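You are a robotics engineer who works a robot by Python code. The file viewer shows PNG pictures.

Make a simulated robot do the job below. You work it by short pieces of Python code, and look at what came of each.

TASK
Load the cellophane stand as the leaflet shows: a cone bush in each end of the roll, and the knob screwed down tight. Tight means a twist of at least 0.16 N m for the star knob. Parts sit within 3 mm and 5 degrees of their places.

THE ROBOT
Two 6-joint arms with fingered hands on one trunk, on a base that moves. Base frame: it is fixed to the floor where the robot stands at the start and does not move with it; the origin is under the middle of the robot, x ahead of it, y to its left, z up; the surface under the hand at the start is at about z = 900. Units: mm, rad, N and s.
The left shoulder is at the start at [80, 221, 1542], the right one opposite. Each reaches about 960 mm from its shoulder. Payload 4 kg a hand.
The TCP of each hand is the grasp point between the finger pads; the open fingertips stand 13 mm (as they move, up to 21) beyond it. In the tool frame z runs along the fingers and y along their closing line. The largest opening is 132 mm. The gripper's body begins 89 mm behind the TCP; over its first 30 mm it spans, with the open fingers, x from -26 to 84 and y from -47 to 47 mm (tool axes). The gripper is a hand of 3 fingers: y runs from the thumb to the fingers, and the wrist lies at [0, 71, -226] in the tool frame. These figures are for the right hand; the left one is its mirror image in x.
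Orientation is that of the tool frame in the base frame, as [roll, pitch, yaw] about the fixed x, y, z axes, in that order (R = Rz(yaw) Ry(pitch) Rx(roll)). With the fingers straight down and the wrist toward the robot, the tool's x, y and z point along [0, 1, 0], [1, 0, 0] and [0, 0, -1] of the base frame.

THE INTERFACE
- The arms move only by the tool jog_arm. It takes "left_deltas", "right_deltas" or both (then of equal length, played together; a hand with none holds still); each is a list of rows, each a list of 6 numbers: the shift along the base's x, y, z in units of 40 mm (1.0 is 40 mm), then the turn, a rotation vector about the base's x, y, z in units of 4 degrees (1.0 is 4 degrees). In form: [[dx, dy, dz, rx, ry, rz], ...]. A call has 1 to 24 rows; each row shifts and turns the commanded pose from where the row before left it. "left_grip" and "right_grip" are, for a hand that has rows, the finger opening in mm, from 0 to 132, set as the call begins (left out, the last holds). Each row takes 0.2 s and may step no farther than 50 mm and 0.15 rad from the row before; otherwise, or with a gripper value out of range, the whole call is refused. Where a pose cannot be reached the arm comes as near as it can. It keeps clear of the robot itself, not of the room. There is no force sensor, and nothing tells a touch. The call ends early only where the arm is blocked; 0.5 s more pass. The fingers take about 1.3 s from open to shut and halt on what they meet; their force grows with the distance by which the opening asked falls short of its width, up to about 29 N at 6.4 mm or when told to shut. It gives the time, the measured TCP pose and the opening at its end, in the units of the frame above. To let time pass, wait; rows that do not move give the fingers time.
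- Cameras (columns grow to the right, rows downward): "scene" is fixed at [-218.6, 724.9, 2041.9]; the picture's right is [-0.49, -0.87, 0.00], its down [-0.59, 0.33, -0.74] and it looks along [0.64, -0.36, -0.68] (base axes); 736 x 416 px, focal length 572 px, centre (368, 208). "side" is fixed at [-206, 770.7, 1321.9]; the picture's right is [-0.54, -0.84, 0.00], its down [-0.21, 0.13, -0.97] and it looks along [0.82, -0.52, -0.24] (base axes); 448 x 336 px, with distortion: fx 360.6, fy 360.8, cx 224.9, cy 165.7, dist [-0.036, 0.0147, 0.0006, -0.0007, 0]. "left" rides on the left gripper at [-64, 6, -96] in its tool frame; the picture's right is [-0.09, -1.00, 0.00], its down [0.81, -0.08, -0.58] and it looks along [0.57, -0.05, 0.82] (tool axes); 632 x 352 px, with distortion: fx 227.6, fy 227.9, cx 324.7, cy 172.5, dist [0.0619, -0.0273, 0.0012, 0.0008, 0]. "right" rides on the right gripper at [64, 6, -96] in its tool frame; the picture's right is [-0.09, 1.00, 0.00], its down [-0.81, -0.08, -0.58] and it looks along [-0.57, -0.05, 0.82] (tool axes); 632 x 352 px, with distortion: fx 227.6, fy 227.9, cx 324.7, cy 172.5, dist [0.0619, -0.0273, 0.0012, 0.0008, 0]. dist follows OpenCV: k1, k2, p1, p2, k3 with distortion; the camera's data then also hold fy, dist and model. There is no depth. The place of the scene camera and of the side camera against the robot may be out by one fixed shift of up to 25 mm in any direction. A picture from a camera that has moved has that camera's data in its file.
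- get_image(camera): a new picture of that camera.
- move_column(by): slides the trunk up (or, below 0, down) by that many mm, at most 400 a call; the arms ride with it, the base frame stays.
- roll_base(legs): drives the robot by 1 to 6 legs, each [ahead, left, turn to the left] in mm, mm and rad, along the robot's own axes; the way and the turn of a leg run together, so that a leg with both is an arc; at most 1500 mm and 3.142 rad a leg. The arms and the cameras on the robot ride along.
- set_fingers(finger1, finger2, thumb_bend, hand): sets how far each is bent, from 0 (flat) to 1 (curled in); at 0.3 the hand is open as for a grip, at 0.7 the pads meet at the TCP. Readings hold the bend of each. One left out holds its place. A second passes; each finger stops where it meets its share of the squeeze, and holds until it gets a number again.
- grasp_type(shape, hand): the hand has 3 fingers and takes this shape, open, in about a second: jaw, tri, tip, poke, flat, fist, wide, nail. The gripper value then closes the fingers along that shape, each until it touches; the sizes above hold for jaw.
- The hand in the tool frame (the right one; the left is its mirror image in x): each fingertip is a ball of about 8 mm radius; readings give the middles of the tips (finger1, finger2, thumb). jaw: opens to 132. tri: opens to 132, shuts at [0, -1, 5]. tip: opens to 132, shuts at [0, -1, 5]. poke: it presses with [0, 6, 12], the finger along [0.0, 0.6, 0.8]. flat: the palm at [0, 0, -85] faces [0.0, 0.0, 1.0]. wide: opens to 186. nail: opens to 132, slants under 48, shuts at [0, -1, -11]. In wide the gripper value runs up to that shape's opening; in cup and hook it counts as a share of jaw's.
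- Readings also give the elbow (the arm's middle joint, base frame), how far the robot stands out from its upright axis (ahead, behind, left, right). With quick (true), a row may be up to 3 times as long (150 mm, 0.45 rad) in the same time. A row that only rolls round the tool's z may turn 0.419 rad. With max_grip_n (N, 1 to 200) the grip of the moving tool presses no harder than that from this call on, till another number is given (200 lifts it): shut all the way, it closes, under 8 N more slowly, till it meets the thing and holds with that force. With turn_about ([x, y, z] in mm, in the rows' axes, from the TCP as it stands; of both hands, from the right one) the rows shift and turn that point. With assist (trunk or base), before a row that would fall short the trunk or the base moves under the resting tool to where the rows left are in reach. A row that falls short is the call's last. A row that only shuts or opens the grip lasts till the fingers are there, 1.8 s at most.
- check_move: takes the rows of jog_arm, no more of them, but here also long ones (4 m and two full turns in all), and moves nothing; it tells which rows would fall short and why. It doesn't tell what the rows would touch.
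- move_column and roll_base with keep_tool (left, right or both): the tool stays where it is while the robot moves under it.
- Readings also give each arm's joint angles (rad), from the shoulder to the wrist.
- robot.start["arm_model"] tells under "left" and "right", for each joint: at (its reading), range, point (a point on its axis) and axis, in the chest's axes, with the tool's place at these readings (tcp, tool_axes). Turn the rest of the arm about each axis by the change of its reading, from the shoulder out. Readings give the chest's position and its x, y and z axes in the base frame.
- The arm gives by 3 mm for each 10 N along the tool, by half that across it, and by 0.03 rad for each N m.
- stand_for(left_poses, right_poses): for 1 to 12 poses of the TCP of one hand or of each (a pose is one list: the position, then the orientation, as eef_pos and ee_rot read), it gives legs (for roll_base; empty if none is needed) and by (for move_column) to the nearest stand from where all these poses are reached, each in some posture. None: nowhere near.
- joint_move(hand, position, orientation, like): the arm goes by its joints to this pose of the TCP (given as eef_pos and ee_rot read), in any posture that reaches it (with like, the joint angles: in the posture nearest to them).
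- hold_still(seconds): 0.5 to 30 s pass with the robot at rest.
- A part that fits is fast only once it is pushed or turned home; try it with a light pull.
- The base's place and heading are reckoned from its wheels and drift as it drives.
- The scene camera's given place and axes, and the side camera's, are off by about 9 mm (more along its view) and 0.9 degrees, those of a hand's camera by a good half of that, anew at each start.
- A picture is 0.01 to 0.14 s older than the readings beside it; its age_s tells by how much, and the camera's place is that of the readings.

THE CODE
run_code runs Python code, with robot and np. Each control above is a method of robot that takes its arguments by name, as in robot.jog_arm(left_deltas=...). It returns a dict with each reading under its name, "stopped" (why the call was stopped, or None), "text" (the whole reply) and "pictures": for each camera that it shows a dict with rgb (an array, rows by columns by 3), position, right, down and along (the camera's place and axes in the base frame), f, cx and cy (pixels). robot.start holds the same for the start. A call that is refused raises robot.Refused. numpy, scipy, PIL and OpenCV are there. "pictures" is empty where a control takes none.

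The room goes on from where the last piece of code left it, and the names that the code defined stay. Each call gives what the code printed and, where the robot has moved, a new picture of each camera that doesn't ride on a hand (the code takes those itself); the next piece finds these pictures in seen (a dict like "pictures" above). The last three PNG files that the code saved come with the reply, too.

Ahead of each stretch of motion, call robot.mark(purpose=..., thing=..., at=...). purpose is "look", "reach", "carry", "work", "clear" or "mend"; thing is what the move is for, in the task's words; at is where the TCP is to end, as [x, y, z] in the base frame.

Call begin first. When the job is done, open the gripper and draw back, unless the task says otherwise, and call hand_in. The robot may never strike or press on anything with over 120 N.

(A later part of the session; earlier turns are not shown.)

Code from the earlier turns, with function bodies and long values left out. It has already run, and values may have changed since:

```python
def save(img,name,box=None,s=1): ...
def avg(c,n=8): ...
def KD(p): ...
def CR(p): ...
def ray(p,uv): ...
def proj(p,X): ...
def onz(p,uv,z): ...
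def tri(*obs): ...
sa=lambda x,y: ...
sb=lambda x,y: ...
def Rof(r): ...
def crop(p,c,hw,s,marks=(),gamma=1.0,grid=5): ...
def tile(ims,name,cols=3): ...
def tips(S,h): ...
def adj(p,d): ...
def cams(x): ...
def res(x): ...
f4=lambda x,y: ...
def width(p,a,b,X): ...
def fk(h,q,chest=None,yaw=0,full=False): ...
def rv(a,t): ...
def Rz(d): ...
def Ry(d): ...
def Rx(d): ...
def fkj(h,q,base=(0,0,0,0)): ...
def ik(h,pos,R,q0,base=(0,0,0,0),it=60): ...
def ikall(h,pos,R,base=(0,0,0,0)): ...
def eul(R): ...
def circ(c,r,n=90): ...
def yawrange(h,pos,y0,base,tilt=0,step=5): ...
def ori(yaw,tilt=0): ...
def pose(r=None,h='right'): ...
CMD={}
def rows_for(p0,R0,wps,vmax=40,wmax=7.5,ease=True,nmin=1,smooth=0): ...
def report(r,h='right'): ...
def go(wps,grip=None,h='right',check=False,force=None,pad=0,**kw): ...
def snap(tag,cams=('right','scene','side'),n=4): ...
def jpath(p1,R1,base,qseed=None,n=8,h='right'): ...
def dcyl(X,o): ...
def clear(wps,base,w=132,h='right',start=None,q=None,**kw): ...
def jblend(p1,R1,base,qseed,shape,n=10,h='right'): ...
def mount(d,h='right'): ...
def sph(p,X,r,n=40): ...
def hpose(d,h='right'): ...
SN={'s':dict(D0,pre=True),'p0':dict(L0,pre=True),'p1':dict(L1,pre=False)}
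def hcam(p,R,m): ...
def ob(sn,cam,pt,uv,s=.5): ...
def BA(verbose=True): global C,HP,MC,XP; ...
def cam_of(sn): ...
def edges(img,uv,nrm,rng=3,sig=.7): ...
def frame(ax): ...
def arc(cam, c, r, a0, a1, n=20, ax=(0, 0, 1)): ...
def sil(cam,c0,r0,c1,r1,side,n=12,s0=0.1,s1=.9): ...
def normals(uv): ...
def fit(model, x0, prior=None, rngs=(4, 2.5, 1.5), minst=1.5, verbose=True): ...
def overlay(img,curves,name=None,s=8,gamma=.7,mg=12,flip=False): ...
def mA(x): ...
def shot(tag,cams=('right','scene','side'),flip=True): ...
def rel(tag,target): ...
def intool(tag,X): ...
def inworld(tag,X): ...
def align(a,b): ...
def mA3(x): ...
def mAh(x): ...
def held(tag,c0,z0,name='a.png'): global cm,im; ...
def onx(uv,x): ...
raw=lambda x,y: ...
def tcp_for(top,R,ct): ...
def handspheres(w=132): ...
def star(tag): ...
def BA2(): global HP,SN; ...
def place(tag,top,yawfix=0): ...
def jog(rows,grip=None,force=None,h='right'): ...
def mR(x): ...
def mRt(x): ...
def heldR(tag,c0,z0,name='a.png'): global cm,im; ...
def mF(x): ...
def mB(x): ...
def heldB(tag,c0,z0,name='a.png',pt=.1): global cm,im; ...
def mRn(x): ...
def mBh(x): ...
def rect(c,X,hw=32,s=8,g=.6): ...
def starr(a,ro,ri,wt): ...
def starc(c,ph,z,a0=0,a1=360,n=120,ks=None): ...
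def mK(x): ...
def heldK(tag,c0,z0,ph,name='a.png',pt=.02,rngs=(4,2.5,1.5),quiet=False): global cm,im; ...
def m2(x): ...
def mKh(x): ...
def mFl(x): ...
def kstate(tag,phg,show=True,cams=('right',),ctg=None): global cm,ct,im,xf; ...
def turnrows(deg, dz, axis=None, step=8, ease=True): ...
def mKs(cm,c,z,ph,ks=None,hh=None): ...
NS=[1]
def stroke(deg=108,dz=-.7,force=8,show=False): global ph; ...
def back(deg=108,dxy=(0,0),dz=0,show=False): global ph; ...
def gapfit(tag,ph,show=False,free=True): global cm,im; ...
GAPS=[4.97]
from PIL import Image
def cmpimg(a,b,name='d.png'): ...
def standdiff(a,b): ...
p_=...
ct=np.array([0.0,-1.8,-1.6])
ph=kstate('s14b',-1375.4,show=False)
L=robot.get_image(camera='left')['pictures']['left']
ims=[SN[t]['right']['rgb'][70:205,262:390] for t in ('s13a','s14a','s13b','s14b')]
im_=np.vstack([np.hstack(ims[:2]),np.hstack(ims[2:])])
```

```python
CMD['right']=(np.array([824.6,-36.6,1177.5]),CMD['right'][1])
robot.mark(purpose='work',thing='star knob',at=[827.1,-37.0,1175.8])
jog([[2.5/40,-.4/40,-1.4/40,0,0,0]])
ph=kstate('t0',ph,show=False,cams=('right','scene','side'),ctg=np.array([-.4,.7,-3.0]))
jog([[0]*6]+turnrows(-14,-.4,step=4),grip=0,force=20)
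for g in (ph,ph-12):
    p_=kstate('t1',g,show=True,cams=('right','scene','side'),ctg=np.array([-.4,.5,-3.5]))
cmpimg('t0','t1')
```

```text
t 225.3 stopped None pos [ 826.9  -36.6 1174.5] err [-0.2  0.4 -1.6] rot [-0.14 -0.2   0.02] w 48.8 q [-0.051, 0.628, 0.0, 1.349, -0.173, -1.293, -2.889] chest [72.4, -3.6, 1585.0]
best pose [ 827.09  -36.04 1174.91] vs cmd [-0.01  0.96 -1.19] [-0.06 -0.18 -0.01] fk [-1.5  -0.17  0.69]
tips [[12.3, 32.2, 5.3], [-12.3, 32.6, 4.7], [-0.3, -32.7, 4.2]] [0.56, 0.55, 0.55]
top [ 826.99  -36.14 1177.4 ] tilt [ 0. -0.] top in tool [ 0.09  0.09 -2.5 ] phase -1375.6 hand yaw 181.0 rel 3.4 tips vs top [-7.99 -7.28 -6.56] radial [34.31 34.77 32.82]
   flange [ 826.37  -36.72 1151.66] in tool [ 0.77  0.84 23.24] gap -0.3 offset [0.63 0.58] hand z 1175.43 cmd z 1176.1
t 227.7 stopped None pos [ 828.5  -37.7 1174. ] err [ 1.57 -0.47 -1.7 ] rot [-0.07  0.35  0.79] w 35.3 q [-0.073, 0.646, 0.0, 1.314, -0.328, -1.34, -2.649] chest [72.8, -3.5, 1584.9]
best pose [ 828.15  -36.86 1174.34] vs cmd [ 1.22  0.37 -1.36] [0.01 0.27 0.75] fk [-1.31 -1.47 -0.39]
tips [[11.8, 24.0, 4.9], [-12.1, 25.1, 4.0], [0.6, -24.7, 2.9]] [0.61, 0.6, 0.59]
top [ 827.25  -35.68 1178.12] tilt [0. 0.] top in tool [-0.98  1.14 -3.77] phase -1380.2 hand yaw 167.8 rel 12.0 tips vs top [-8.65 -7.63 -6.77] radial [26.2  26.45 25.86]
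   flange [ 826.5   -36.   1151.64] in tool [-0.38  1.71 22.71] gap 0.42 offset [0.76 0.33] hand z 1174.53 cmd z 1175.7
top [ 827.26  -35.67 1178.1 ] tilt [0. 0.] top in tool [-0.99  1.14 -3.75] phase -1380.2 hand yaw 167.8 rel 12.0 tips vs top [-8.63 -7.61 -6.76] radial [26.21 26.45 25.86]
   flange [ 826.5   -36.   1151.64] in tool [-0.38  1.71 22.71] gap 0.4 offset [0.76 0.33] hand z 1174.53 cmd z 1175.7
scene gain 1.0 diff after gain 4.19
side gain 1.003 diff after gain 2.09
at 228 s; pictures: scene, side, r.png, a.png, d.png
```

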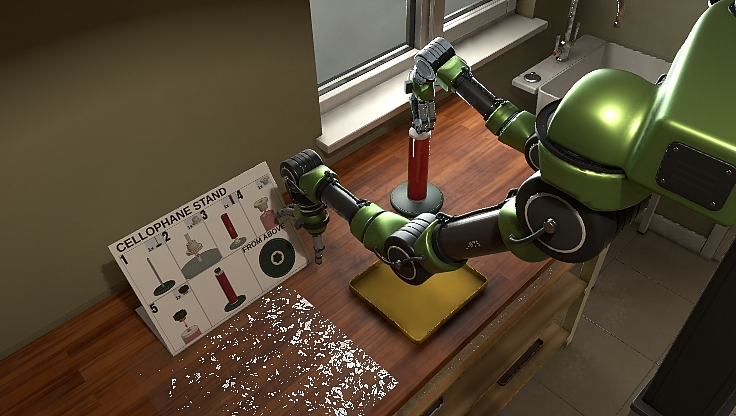

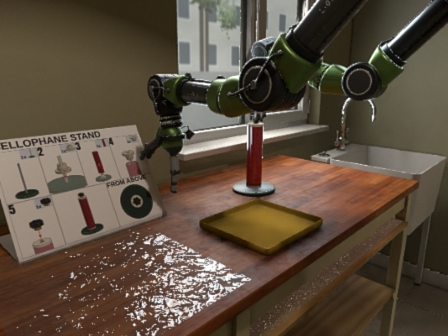

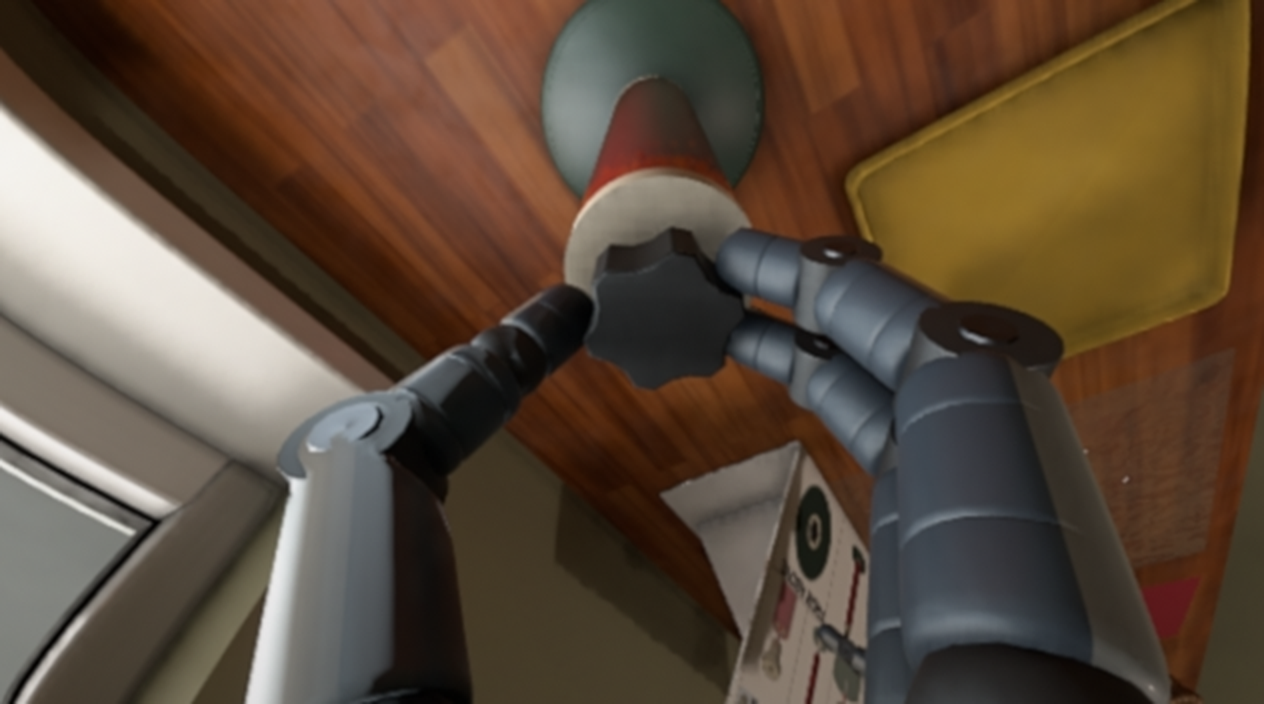

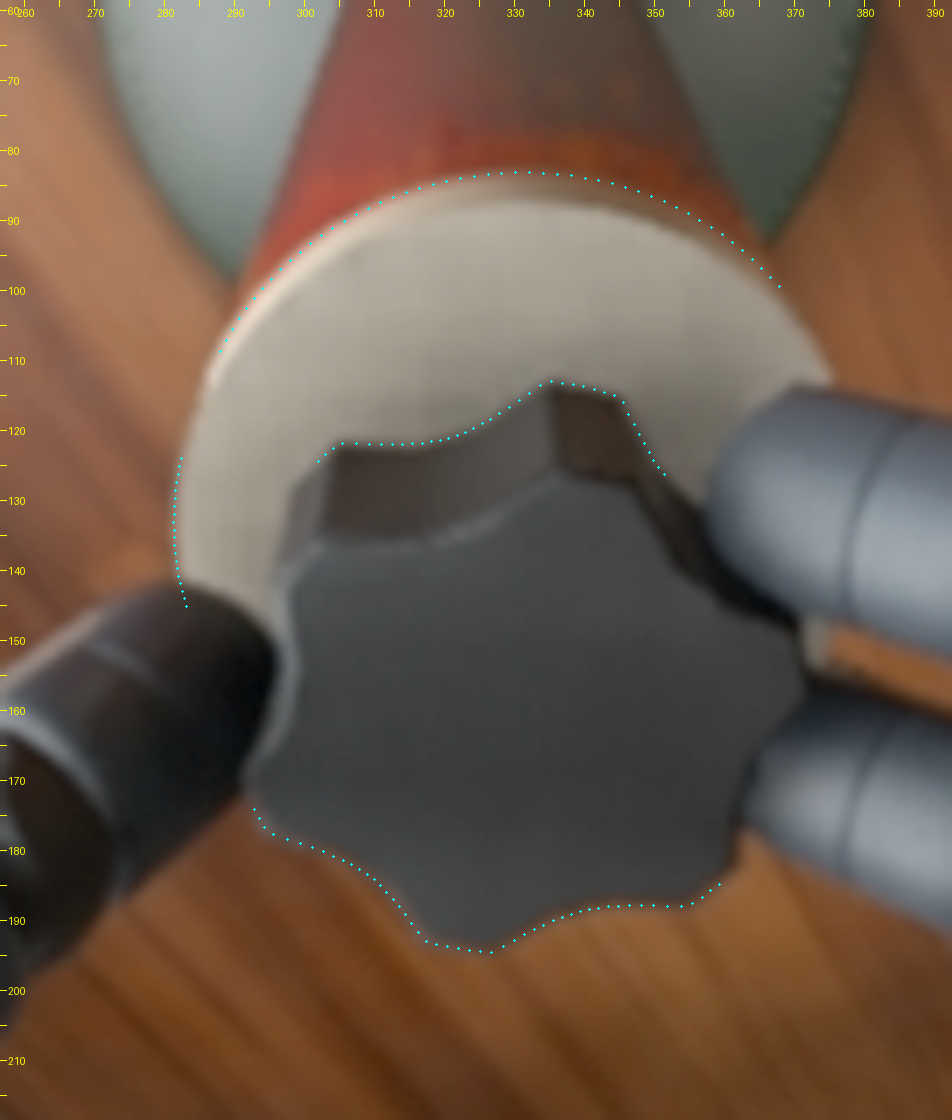

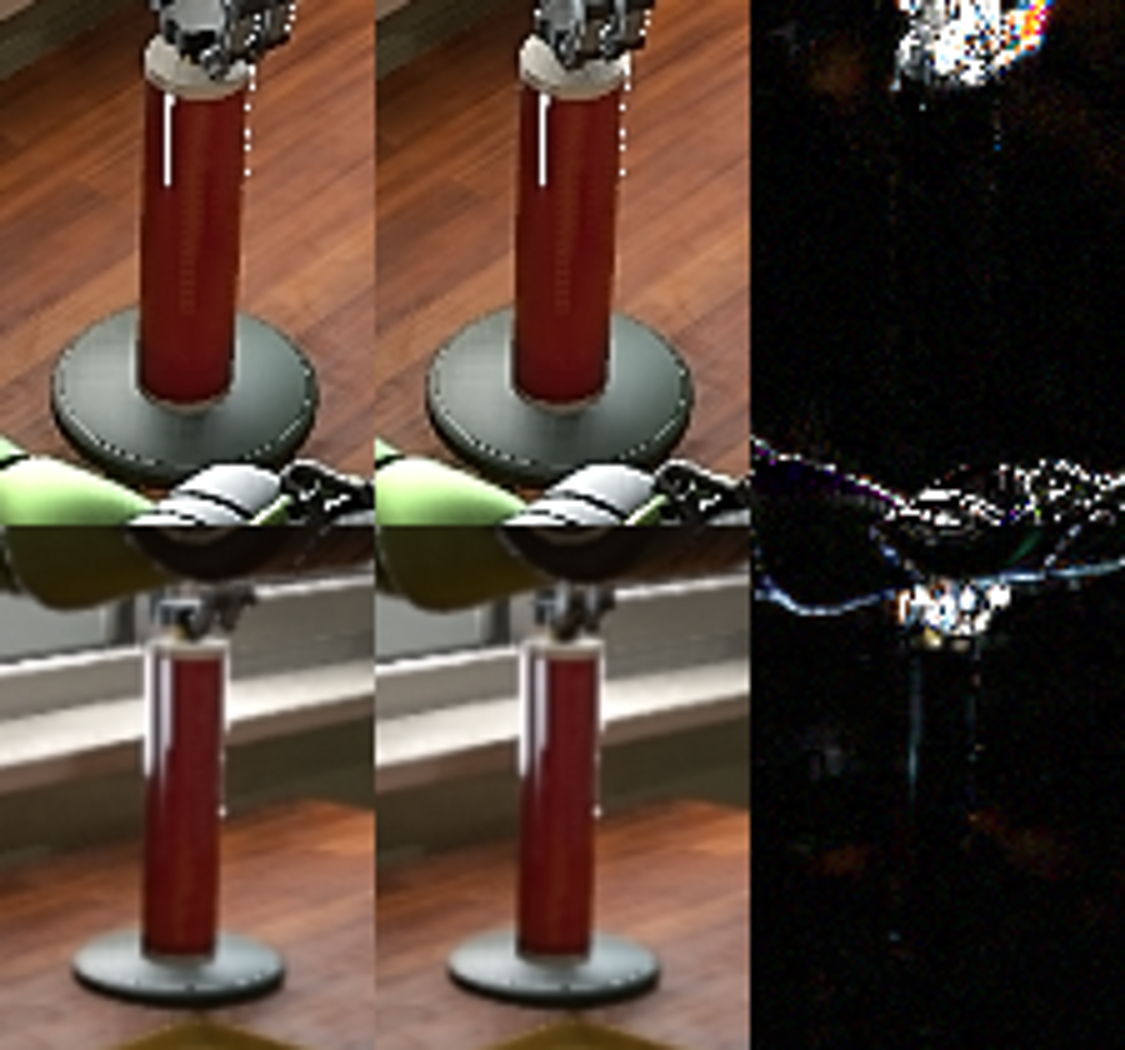

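```python
ph=p_
jog(turnrows(-10,0,step=4))
ph2=kstate('t2',ph,show=True,cams=('right','scene','side'),ctg=np.array([-.9,1.0,-3.5]))
print('knob turned',ph-ph2, standdiff('t0','t2'))
cmpimg('t0','t2')
```

```text
t 228.9 stopped None pos [ 826.9  -40.3 1174.9] err [ 0.12 -2.94 -0.8 ] rot [-0.19  0.37  0.99] w 34.2 q [-0.089, 0.668, 0.0, 1.274, -0.436, -1.391, -2.48] chest [70.7, -2.8, 1584.4]
best pose [ 827.26  -39.86 1175.19] vs cmd [ 0.48 -2.5  -0.51] [-0.13  0.29  0.93] fk [-0.65 -2.69 -0.7 ]
tips [[12.5, 22.9, 5.0], [-11.8, 26.1, 4.9], [0.2, -24.4, 3.3]] [0.61, 0.59, 0.6]
top [ 826.84  -37.17 1179.81] tilt [-0.  0.] top in tool [-2.34  1.42 -4.62] phase -1380.7 hand yaw 157.9 rel 21.4 tips vs top [-9.58 -9.44 -7.99] radial [26.13 26.47 25.92]
   flange [ 826.28  -36.89 1151.66] in tool [-2.35  1.96 23.53] gap 2.11 offset [ 0.56 -0.28] hand z 1174.83 cmd z 1175.7
knob turned 0.4465548620410118 [0.58, 0.59]
scene gain 0.997 diff after gain 5.29
side gain 0.996 diff after gain 2.11
at 229 s; pictures: scene, side, r.png, a.png, d.png
```

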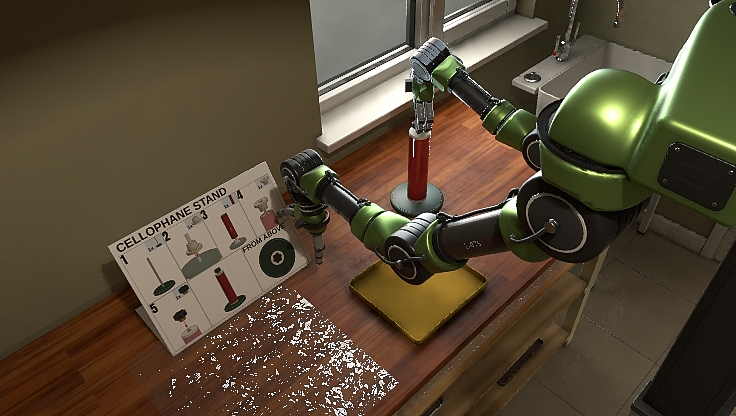

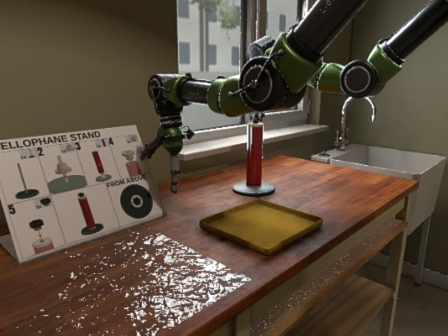

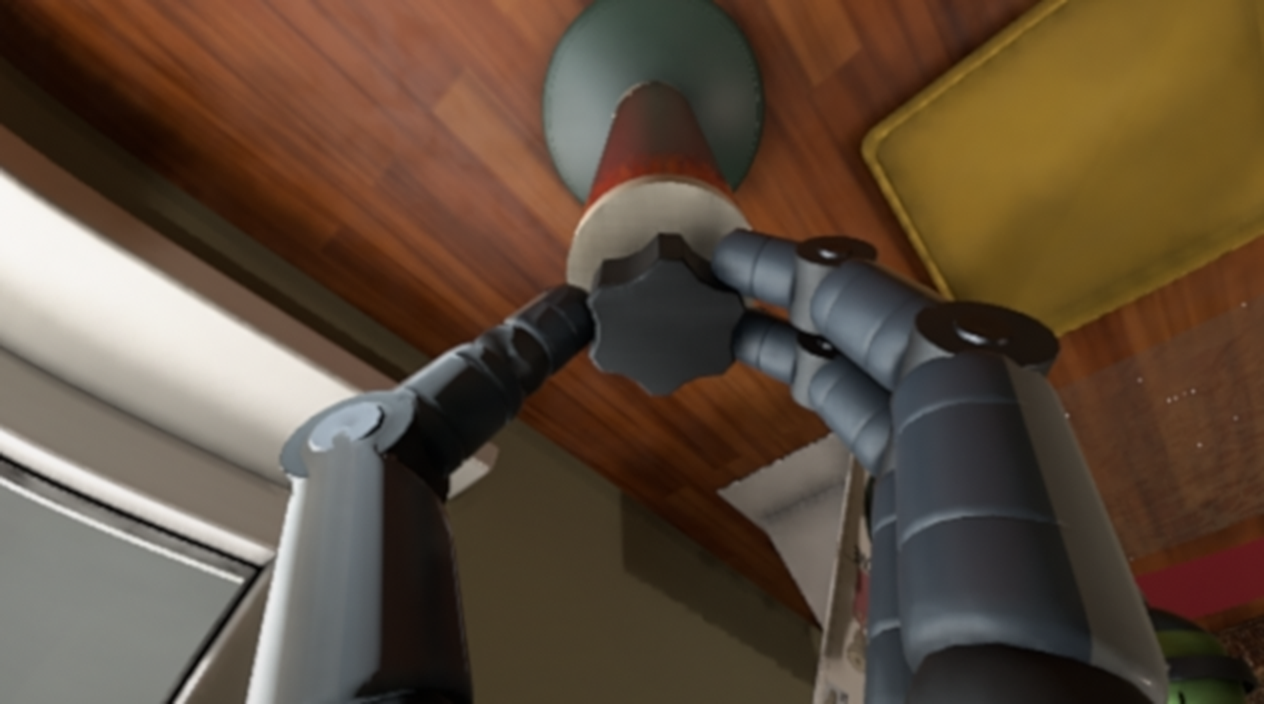

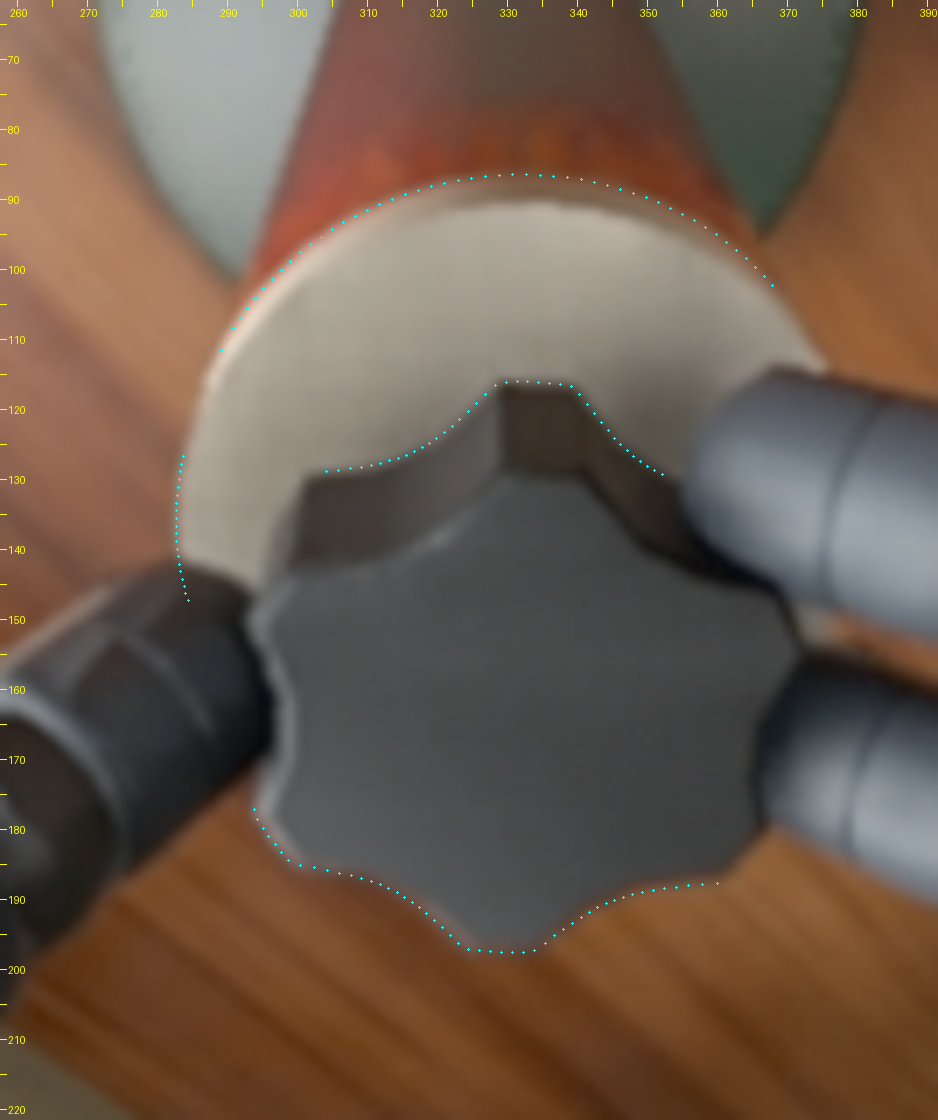

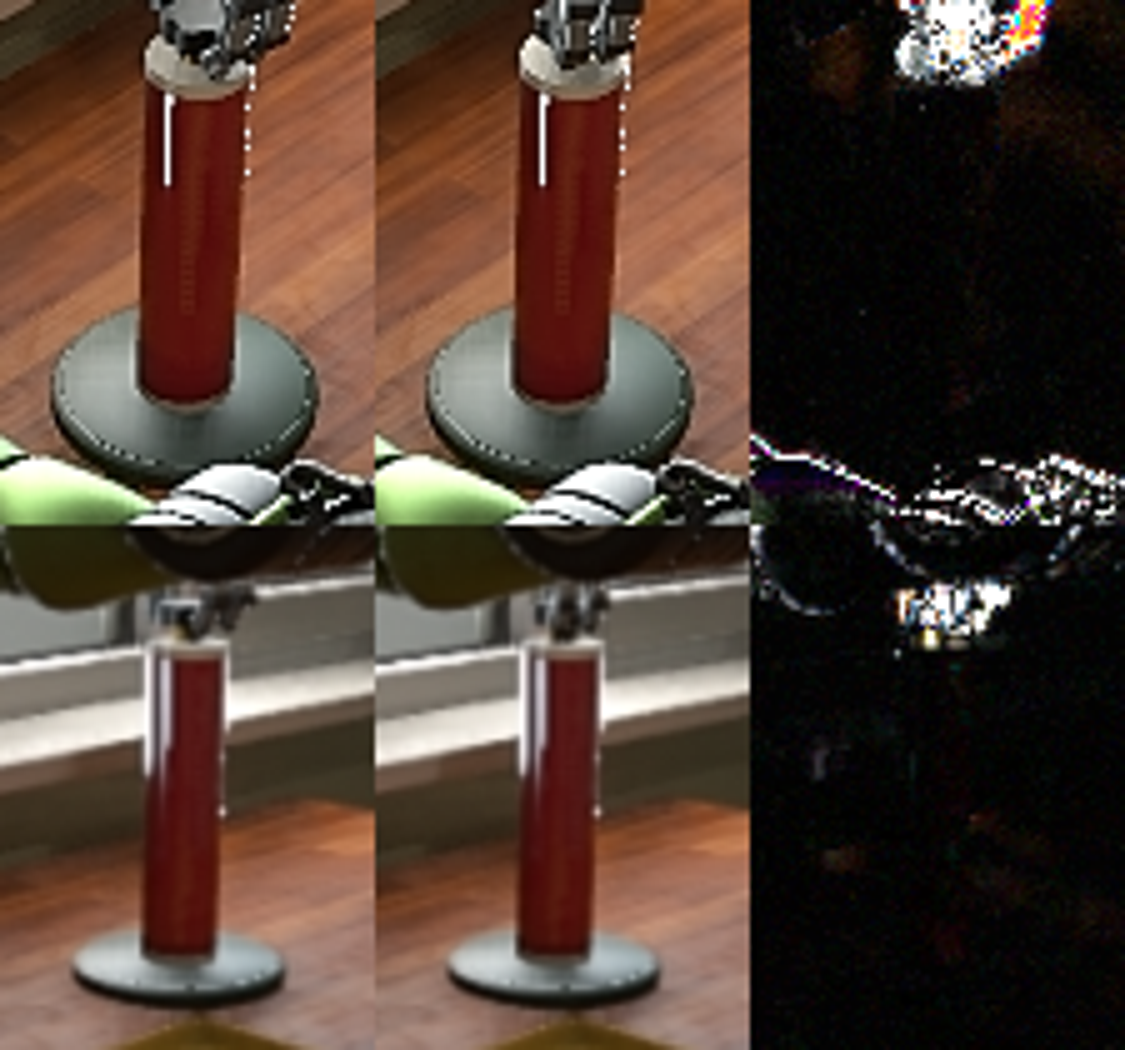

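```python
p,R=CMD['right']
end=p+R[:,0]*130+np.array([-25,0,0]); end[2]=1225
print(end)
robot.mark(purpose='clear',thing='star knob',at=[float(v) for v in end])
jog([[0]*6],grip=66)
ph3=kstate('t3',ph2,show=False,cams=('right','scene','side'),ctg=np.array([-.6,1.0,-3.5]))
print('knob angle after letting go',ph3-ph2, standdiff('t0','t3'))
d=end-p
rows=[[0,0,8],[0,0,14],[d[0]*.05,d[1]*.05,13],[d[0]*.15,d[1]*.15,8],[d[0]*.22,d[1]*.22,4],[d[0]*.24,d[1]*.24,1.3],[d[0]*.21,d[1]*.21,1],[d[0]*.13,d[1]*.13,0]]
rows=[[a/40,b/40,c/40,0,0,0] for a,b,c in rows]
ck=robot.check_move(right_deltas=rows); print(ck['text'][:400])
```

```text
[ 750.98 -157.02 1225.  ]
t 230.2 stopped None pos [ 828.8  -38.9 1175.3] err [ 2.02 -1.54 -0.4 ] rot [-0.2   0.19  0.07] w 65.9 q [-0.093, 0.67, 0.0, 1.271, -0.445, -1.396, -2.463] chest [70.3, -3.2, 1584.8]
best pose [ 828.67  -37.77 1176.49] vs cmd [ 1.9  -0.41  0.79] [-0.1   0.16  0.02] fk [-0.88 -0.91 -0.45]
tips [[11.9, 41.2, 4.9], [-12.1, 39.4, 5.5], [-0.1, -41.7, 3.4]] [0.5, 0.5, 0.5]
top [ 827.72  -36.96 1180.87] tilt [-0.  0.] top in tool [-0.39  1.2  -4.38] phase -1380.3 hand yaw 157.0 rel 22.6 tips vs top [-9.28 -9.82 -7.82] radial [41.84 39.97 42.9 ]
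   flange [ 827.44  -36.55 1151.69] in tool [-0.57  1.59 24.8 ] gap 3.17 offset [ 0.28 -0.4 ] hand z 1175.91 cmd z 1175.7
knob angle after letting go 0.34971564334864524 [0.53, 0.57]
every row is in reach
right fingertips at the last pose, as now bent (base frame): [[709.0, -153.0, 1219.0], [719.0, -131.0, 1219.0], [790.0, -174.0, 1220.0]]
at 230 s; pictures: scene, side, r.png
```

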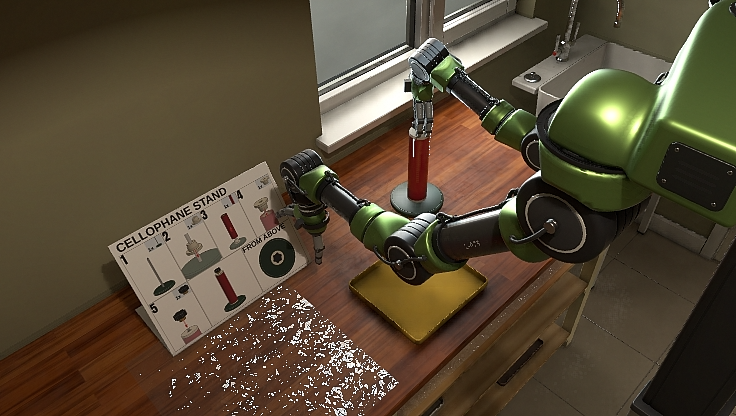

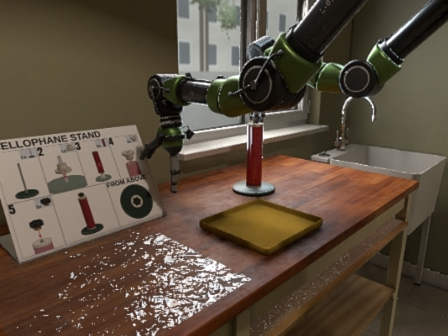

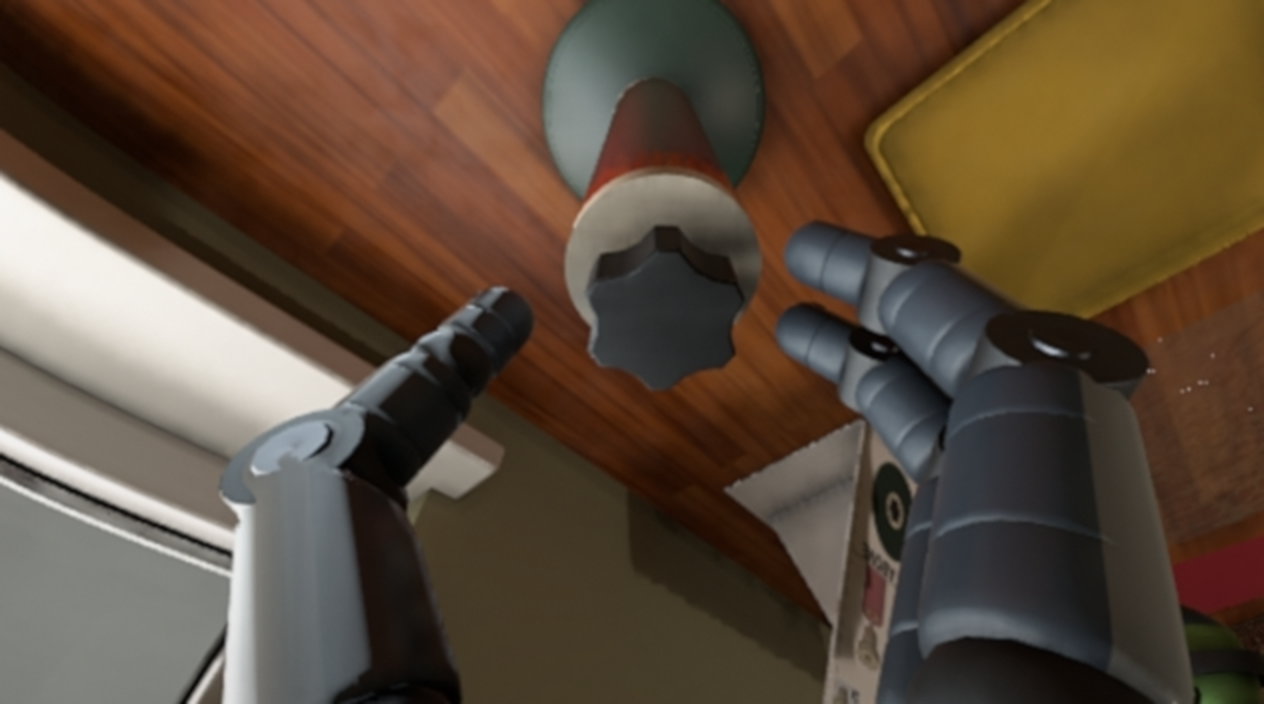

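```python
jog(rows)
cm=shot('fin',('right','scene','side'),flip=False)
im=SN['fin']['right']['rgb']
print(standdiff('t0','fin'))
c=im[130:300,255:425]; Image.fromarray(c).resize((c.shape[1]*6,c.shape[0]*6),Image.BICUBIC).save('a.png')
a=SN['fin']['scene']['rgb'][110:225,380:455]; b=SN['fin']['side']['rgb'][90:205,218:293]
c=np.hstack([a,b]); Image.fromarray(c).resize((c.shape[1]*8,c.shape[0]*8),Image.BICUBIC).save('d.png')
```

```text
t 232.5 stopped None pos [ 750.8 -157.4 1224.9] err [-0.18 -0.38 -0.1 ] rot [-0.1   0.14  0.07] w 66.0 q [0.091, 0.468, 0.0, 1.785, -0.335, -1.623, -2.728] chest [70.1, -3.5, 1584.8]
best pose [ 751.03 -157.48 1225.95] vs cmd [ 0.05 -0.46  0.95] [-0.06  0.19  0.05] fk [-1.46 -1.9   1.  ]
tips [[11.9, 41.2, 4.9], [-12.5, 41.3, 5.1], [-0.1, -41.7, 3.4]] [0.5, 0.5, 0.5]
[0.6, 1.14]
at 232 s; pictures: scene, side, r.png, a.png, d.png
```

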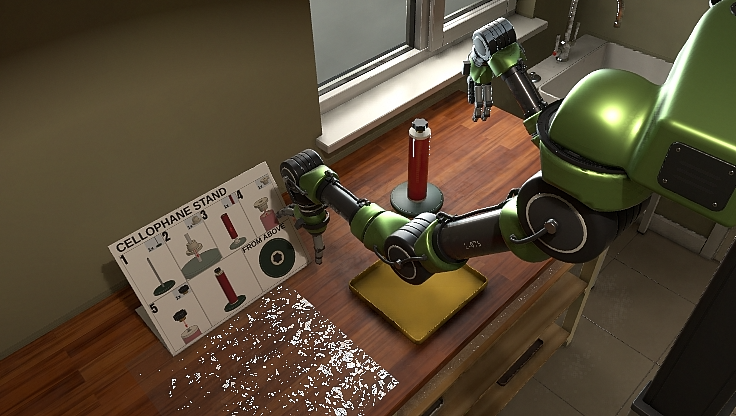

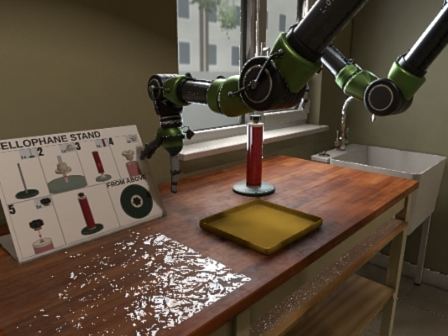

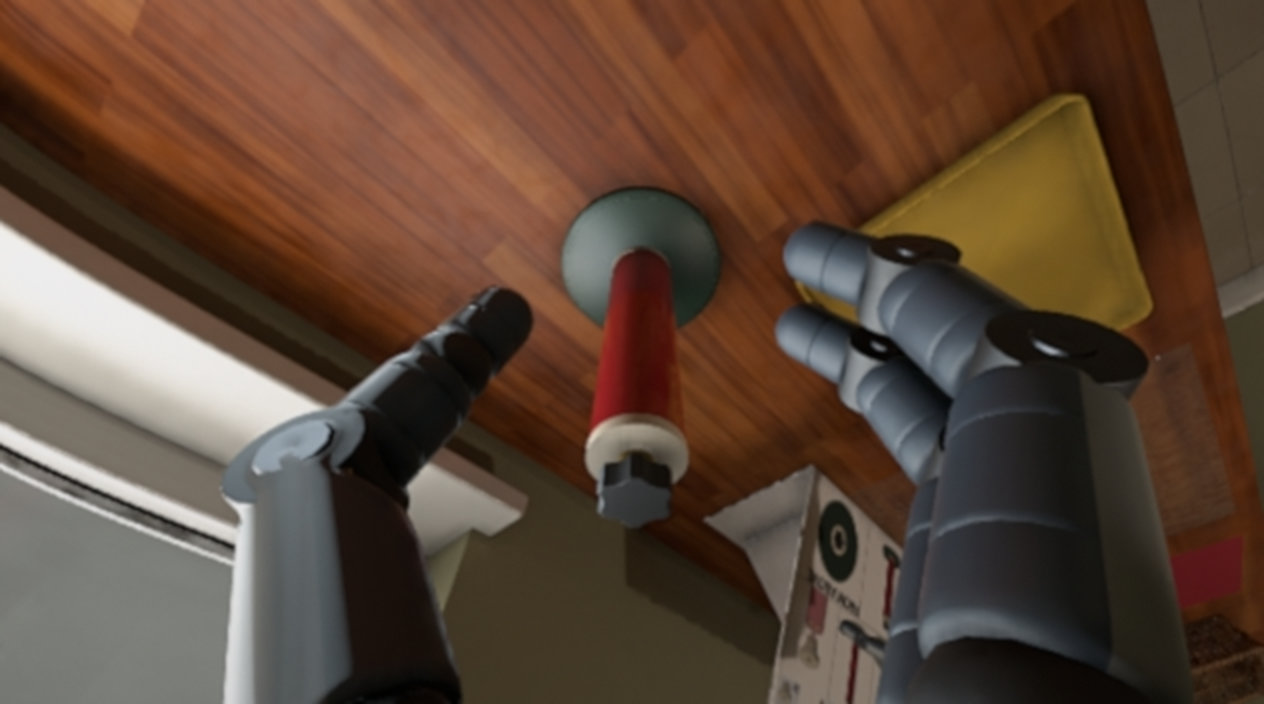

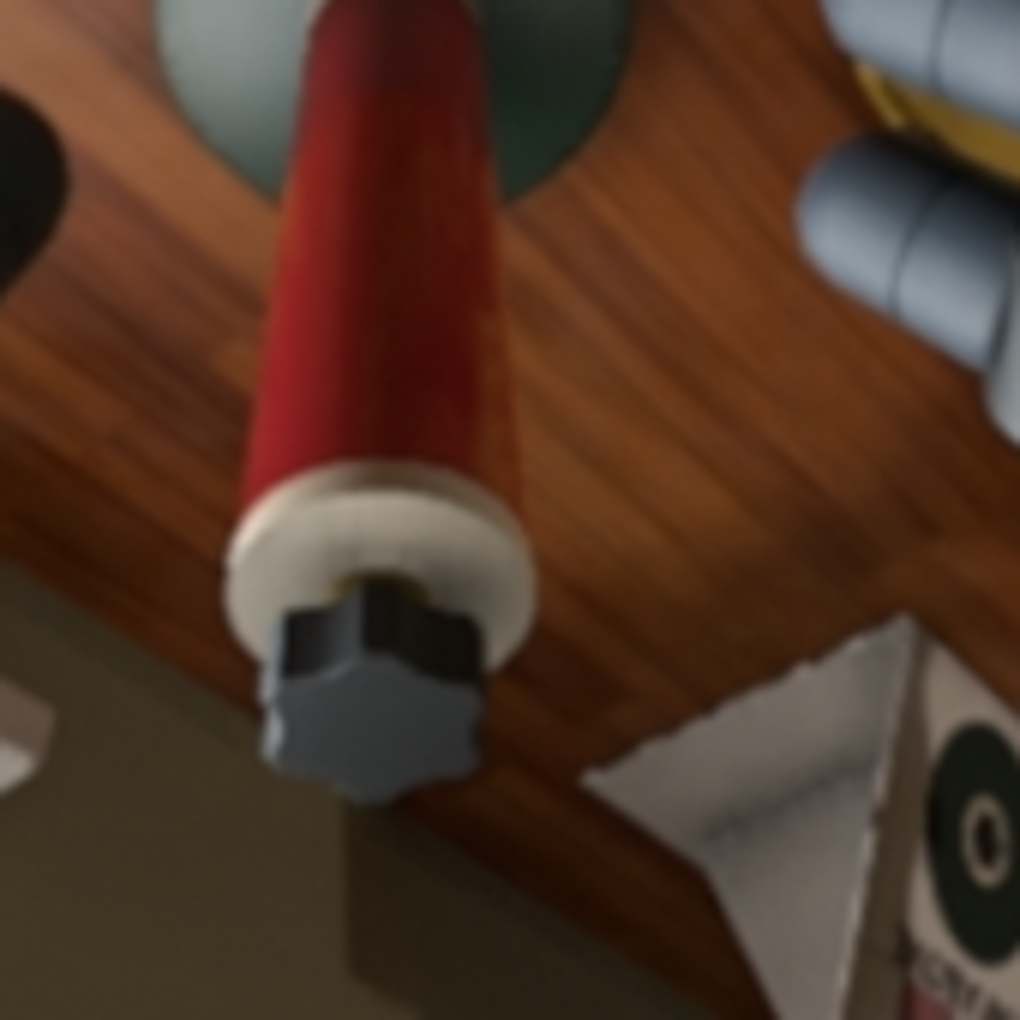

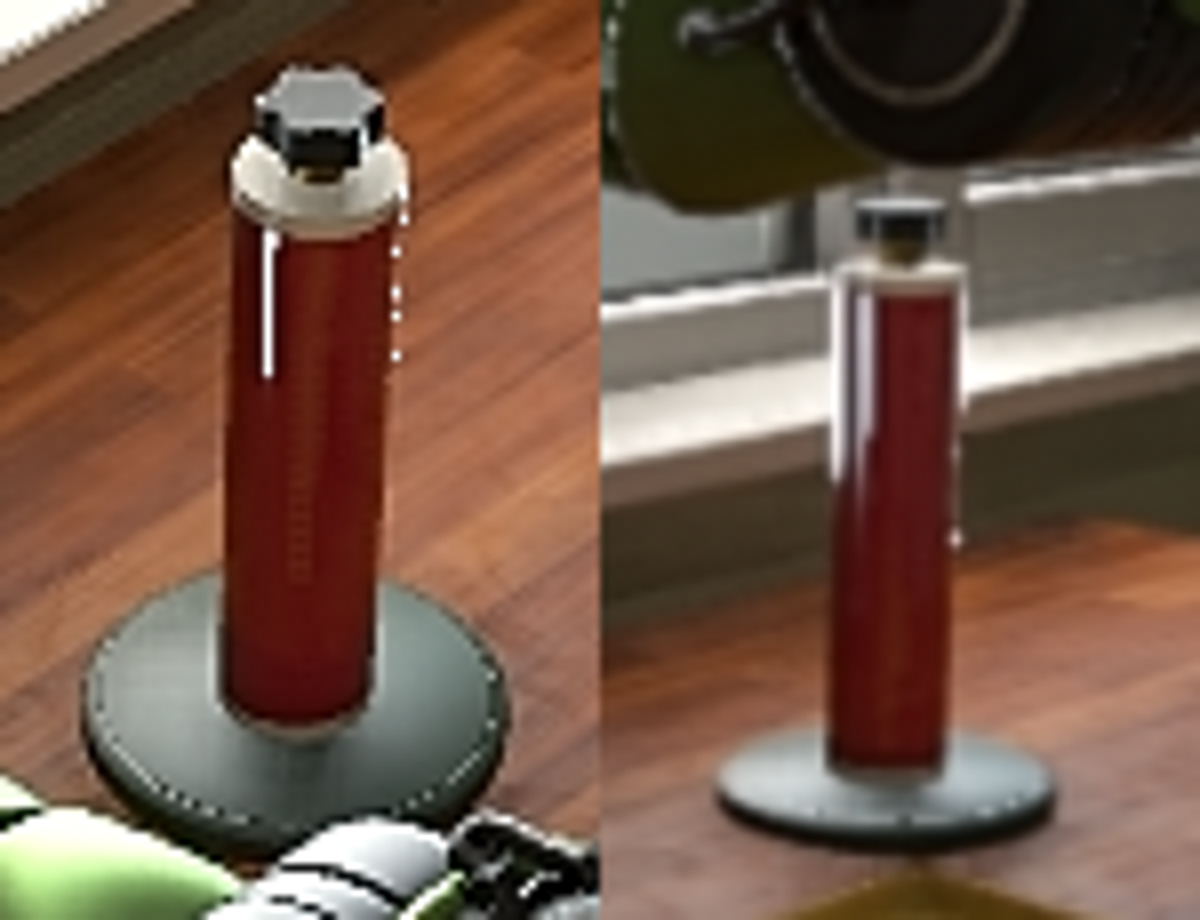

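```python
A=robot.start['pictures']['scene']['rgb'].astype(float); Bf=SN['fin']['scene']['rgb'].astype(float)
k=np.median(A[250:400,20:300]/np.maximum(Bf[250:400,20:300],1))
D=np.clip(np.abs(A-Bf*k)*3,0,255)
c=np.vstack([A,Bf,D]).astype(np.uint8); Image.fromarray(c).resize((int(c.shape[1]*1.3),int(c.shape[0]*1.3)),Image.BICUBIC).save('d.png')
cm=cam_of('fin'); im=SN['fin']['right']['rgb']
def m(x):
    f=x[:3]; kk=f+[.42,.15,26+x[3]]
    return [(im,arc(cm,f-[0,0,8],29.2,-52,55,60)),(im,arc(cm,f,29.2,75,120,30)),(im,arc(cm,f,29.2,-120,-75,30))]+mKs(cm,kk,[0,0,1],x[4])
x=fit(m,[826.6,-36.7,1151.7,1.4,ph3],prior=[3,3,1,3,3],rngs=(3,2,1.2),minst=.8,verbose=False); print(x)
overlay(im,[c for i,c in m(x)]+[arc(cm,x[:3],10,-90,90,20)],'a.png',12,mg=12)
```

```text
[  825.48   -37.36  1153.03     1.49 -1382.19]
at 232 s; pictures: d.png, a.png
```

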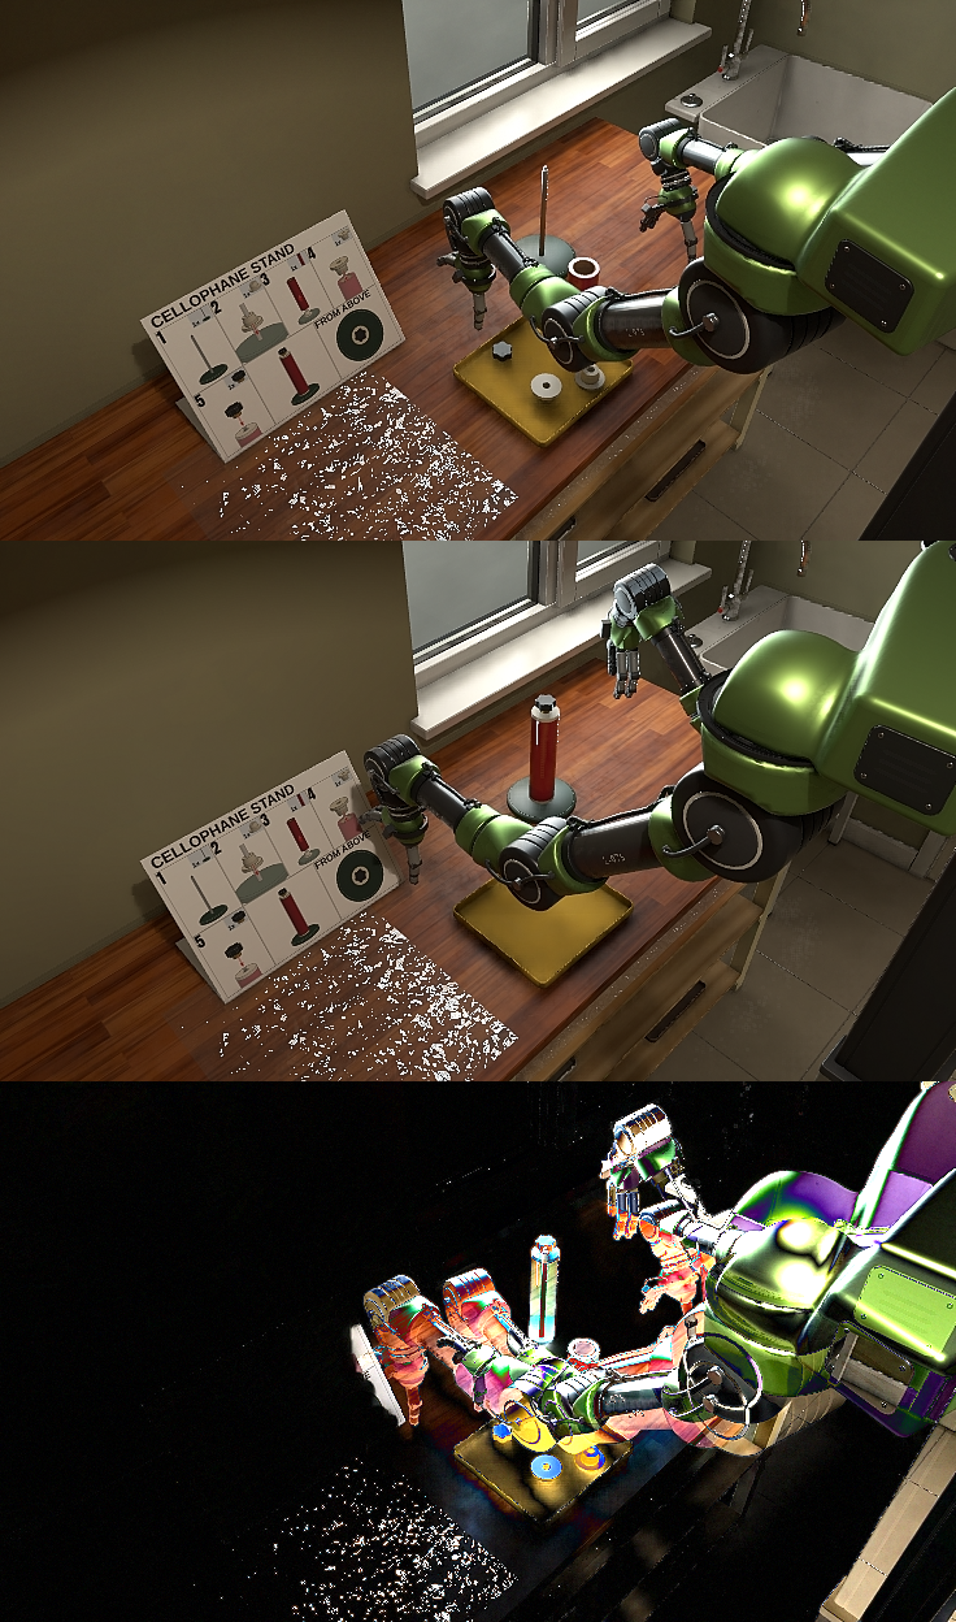

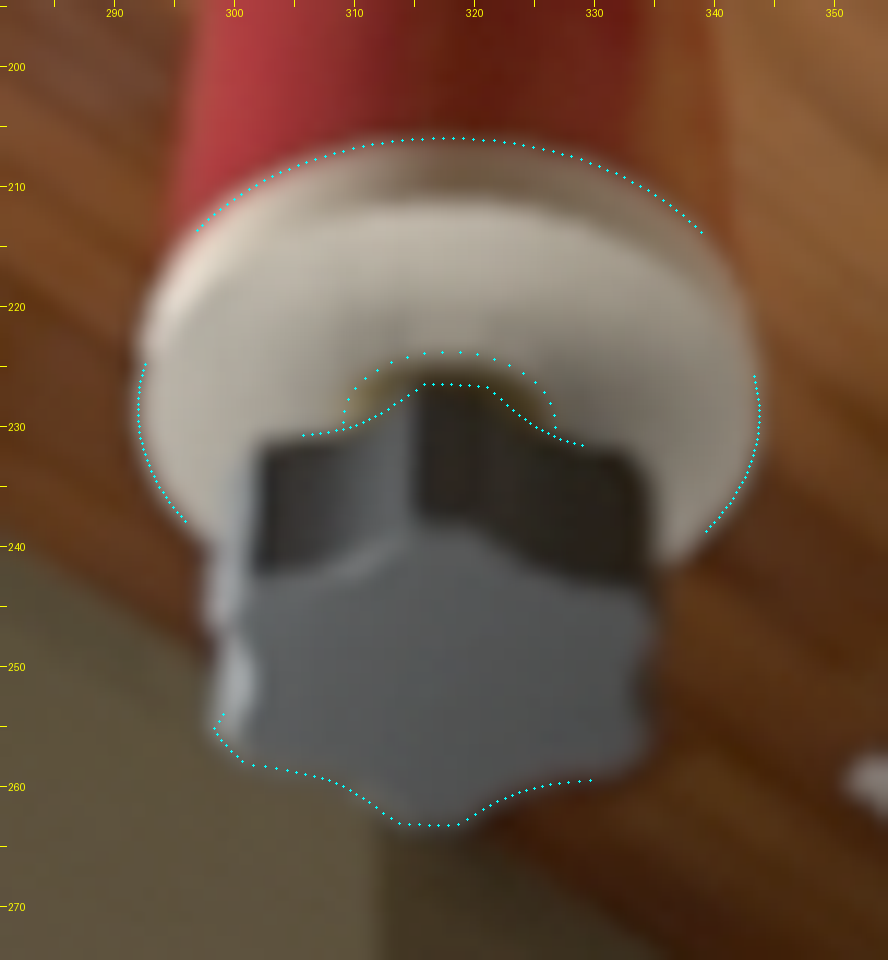

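Request:
hand_in()

```text
Handed in.
```

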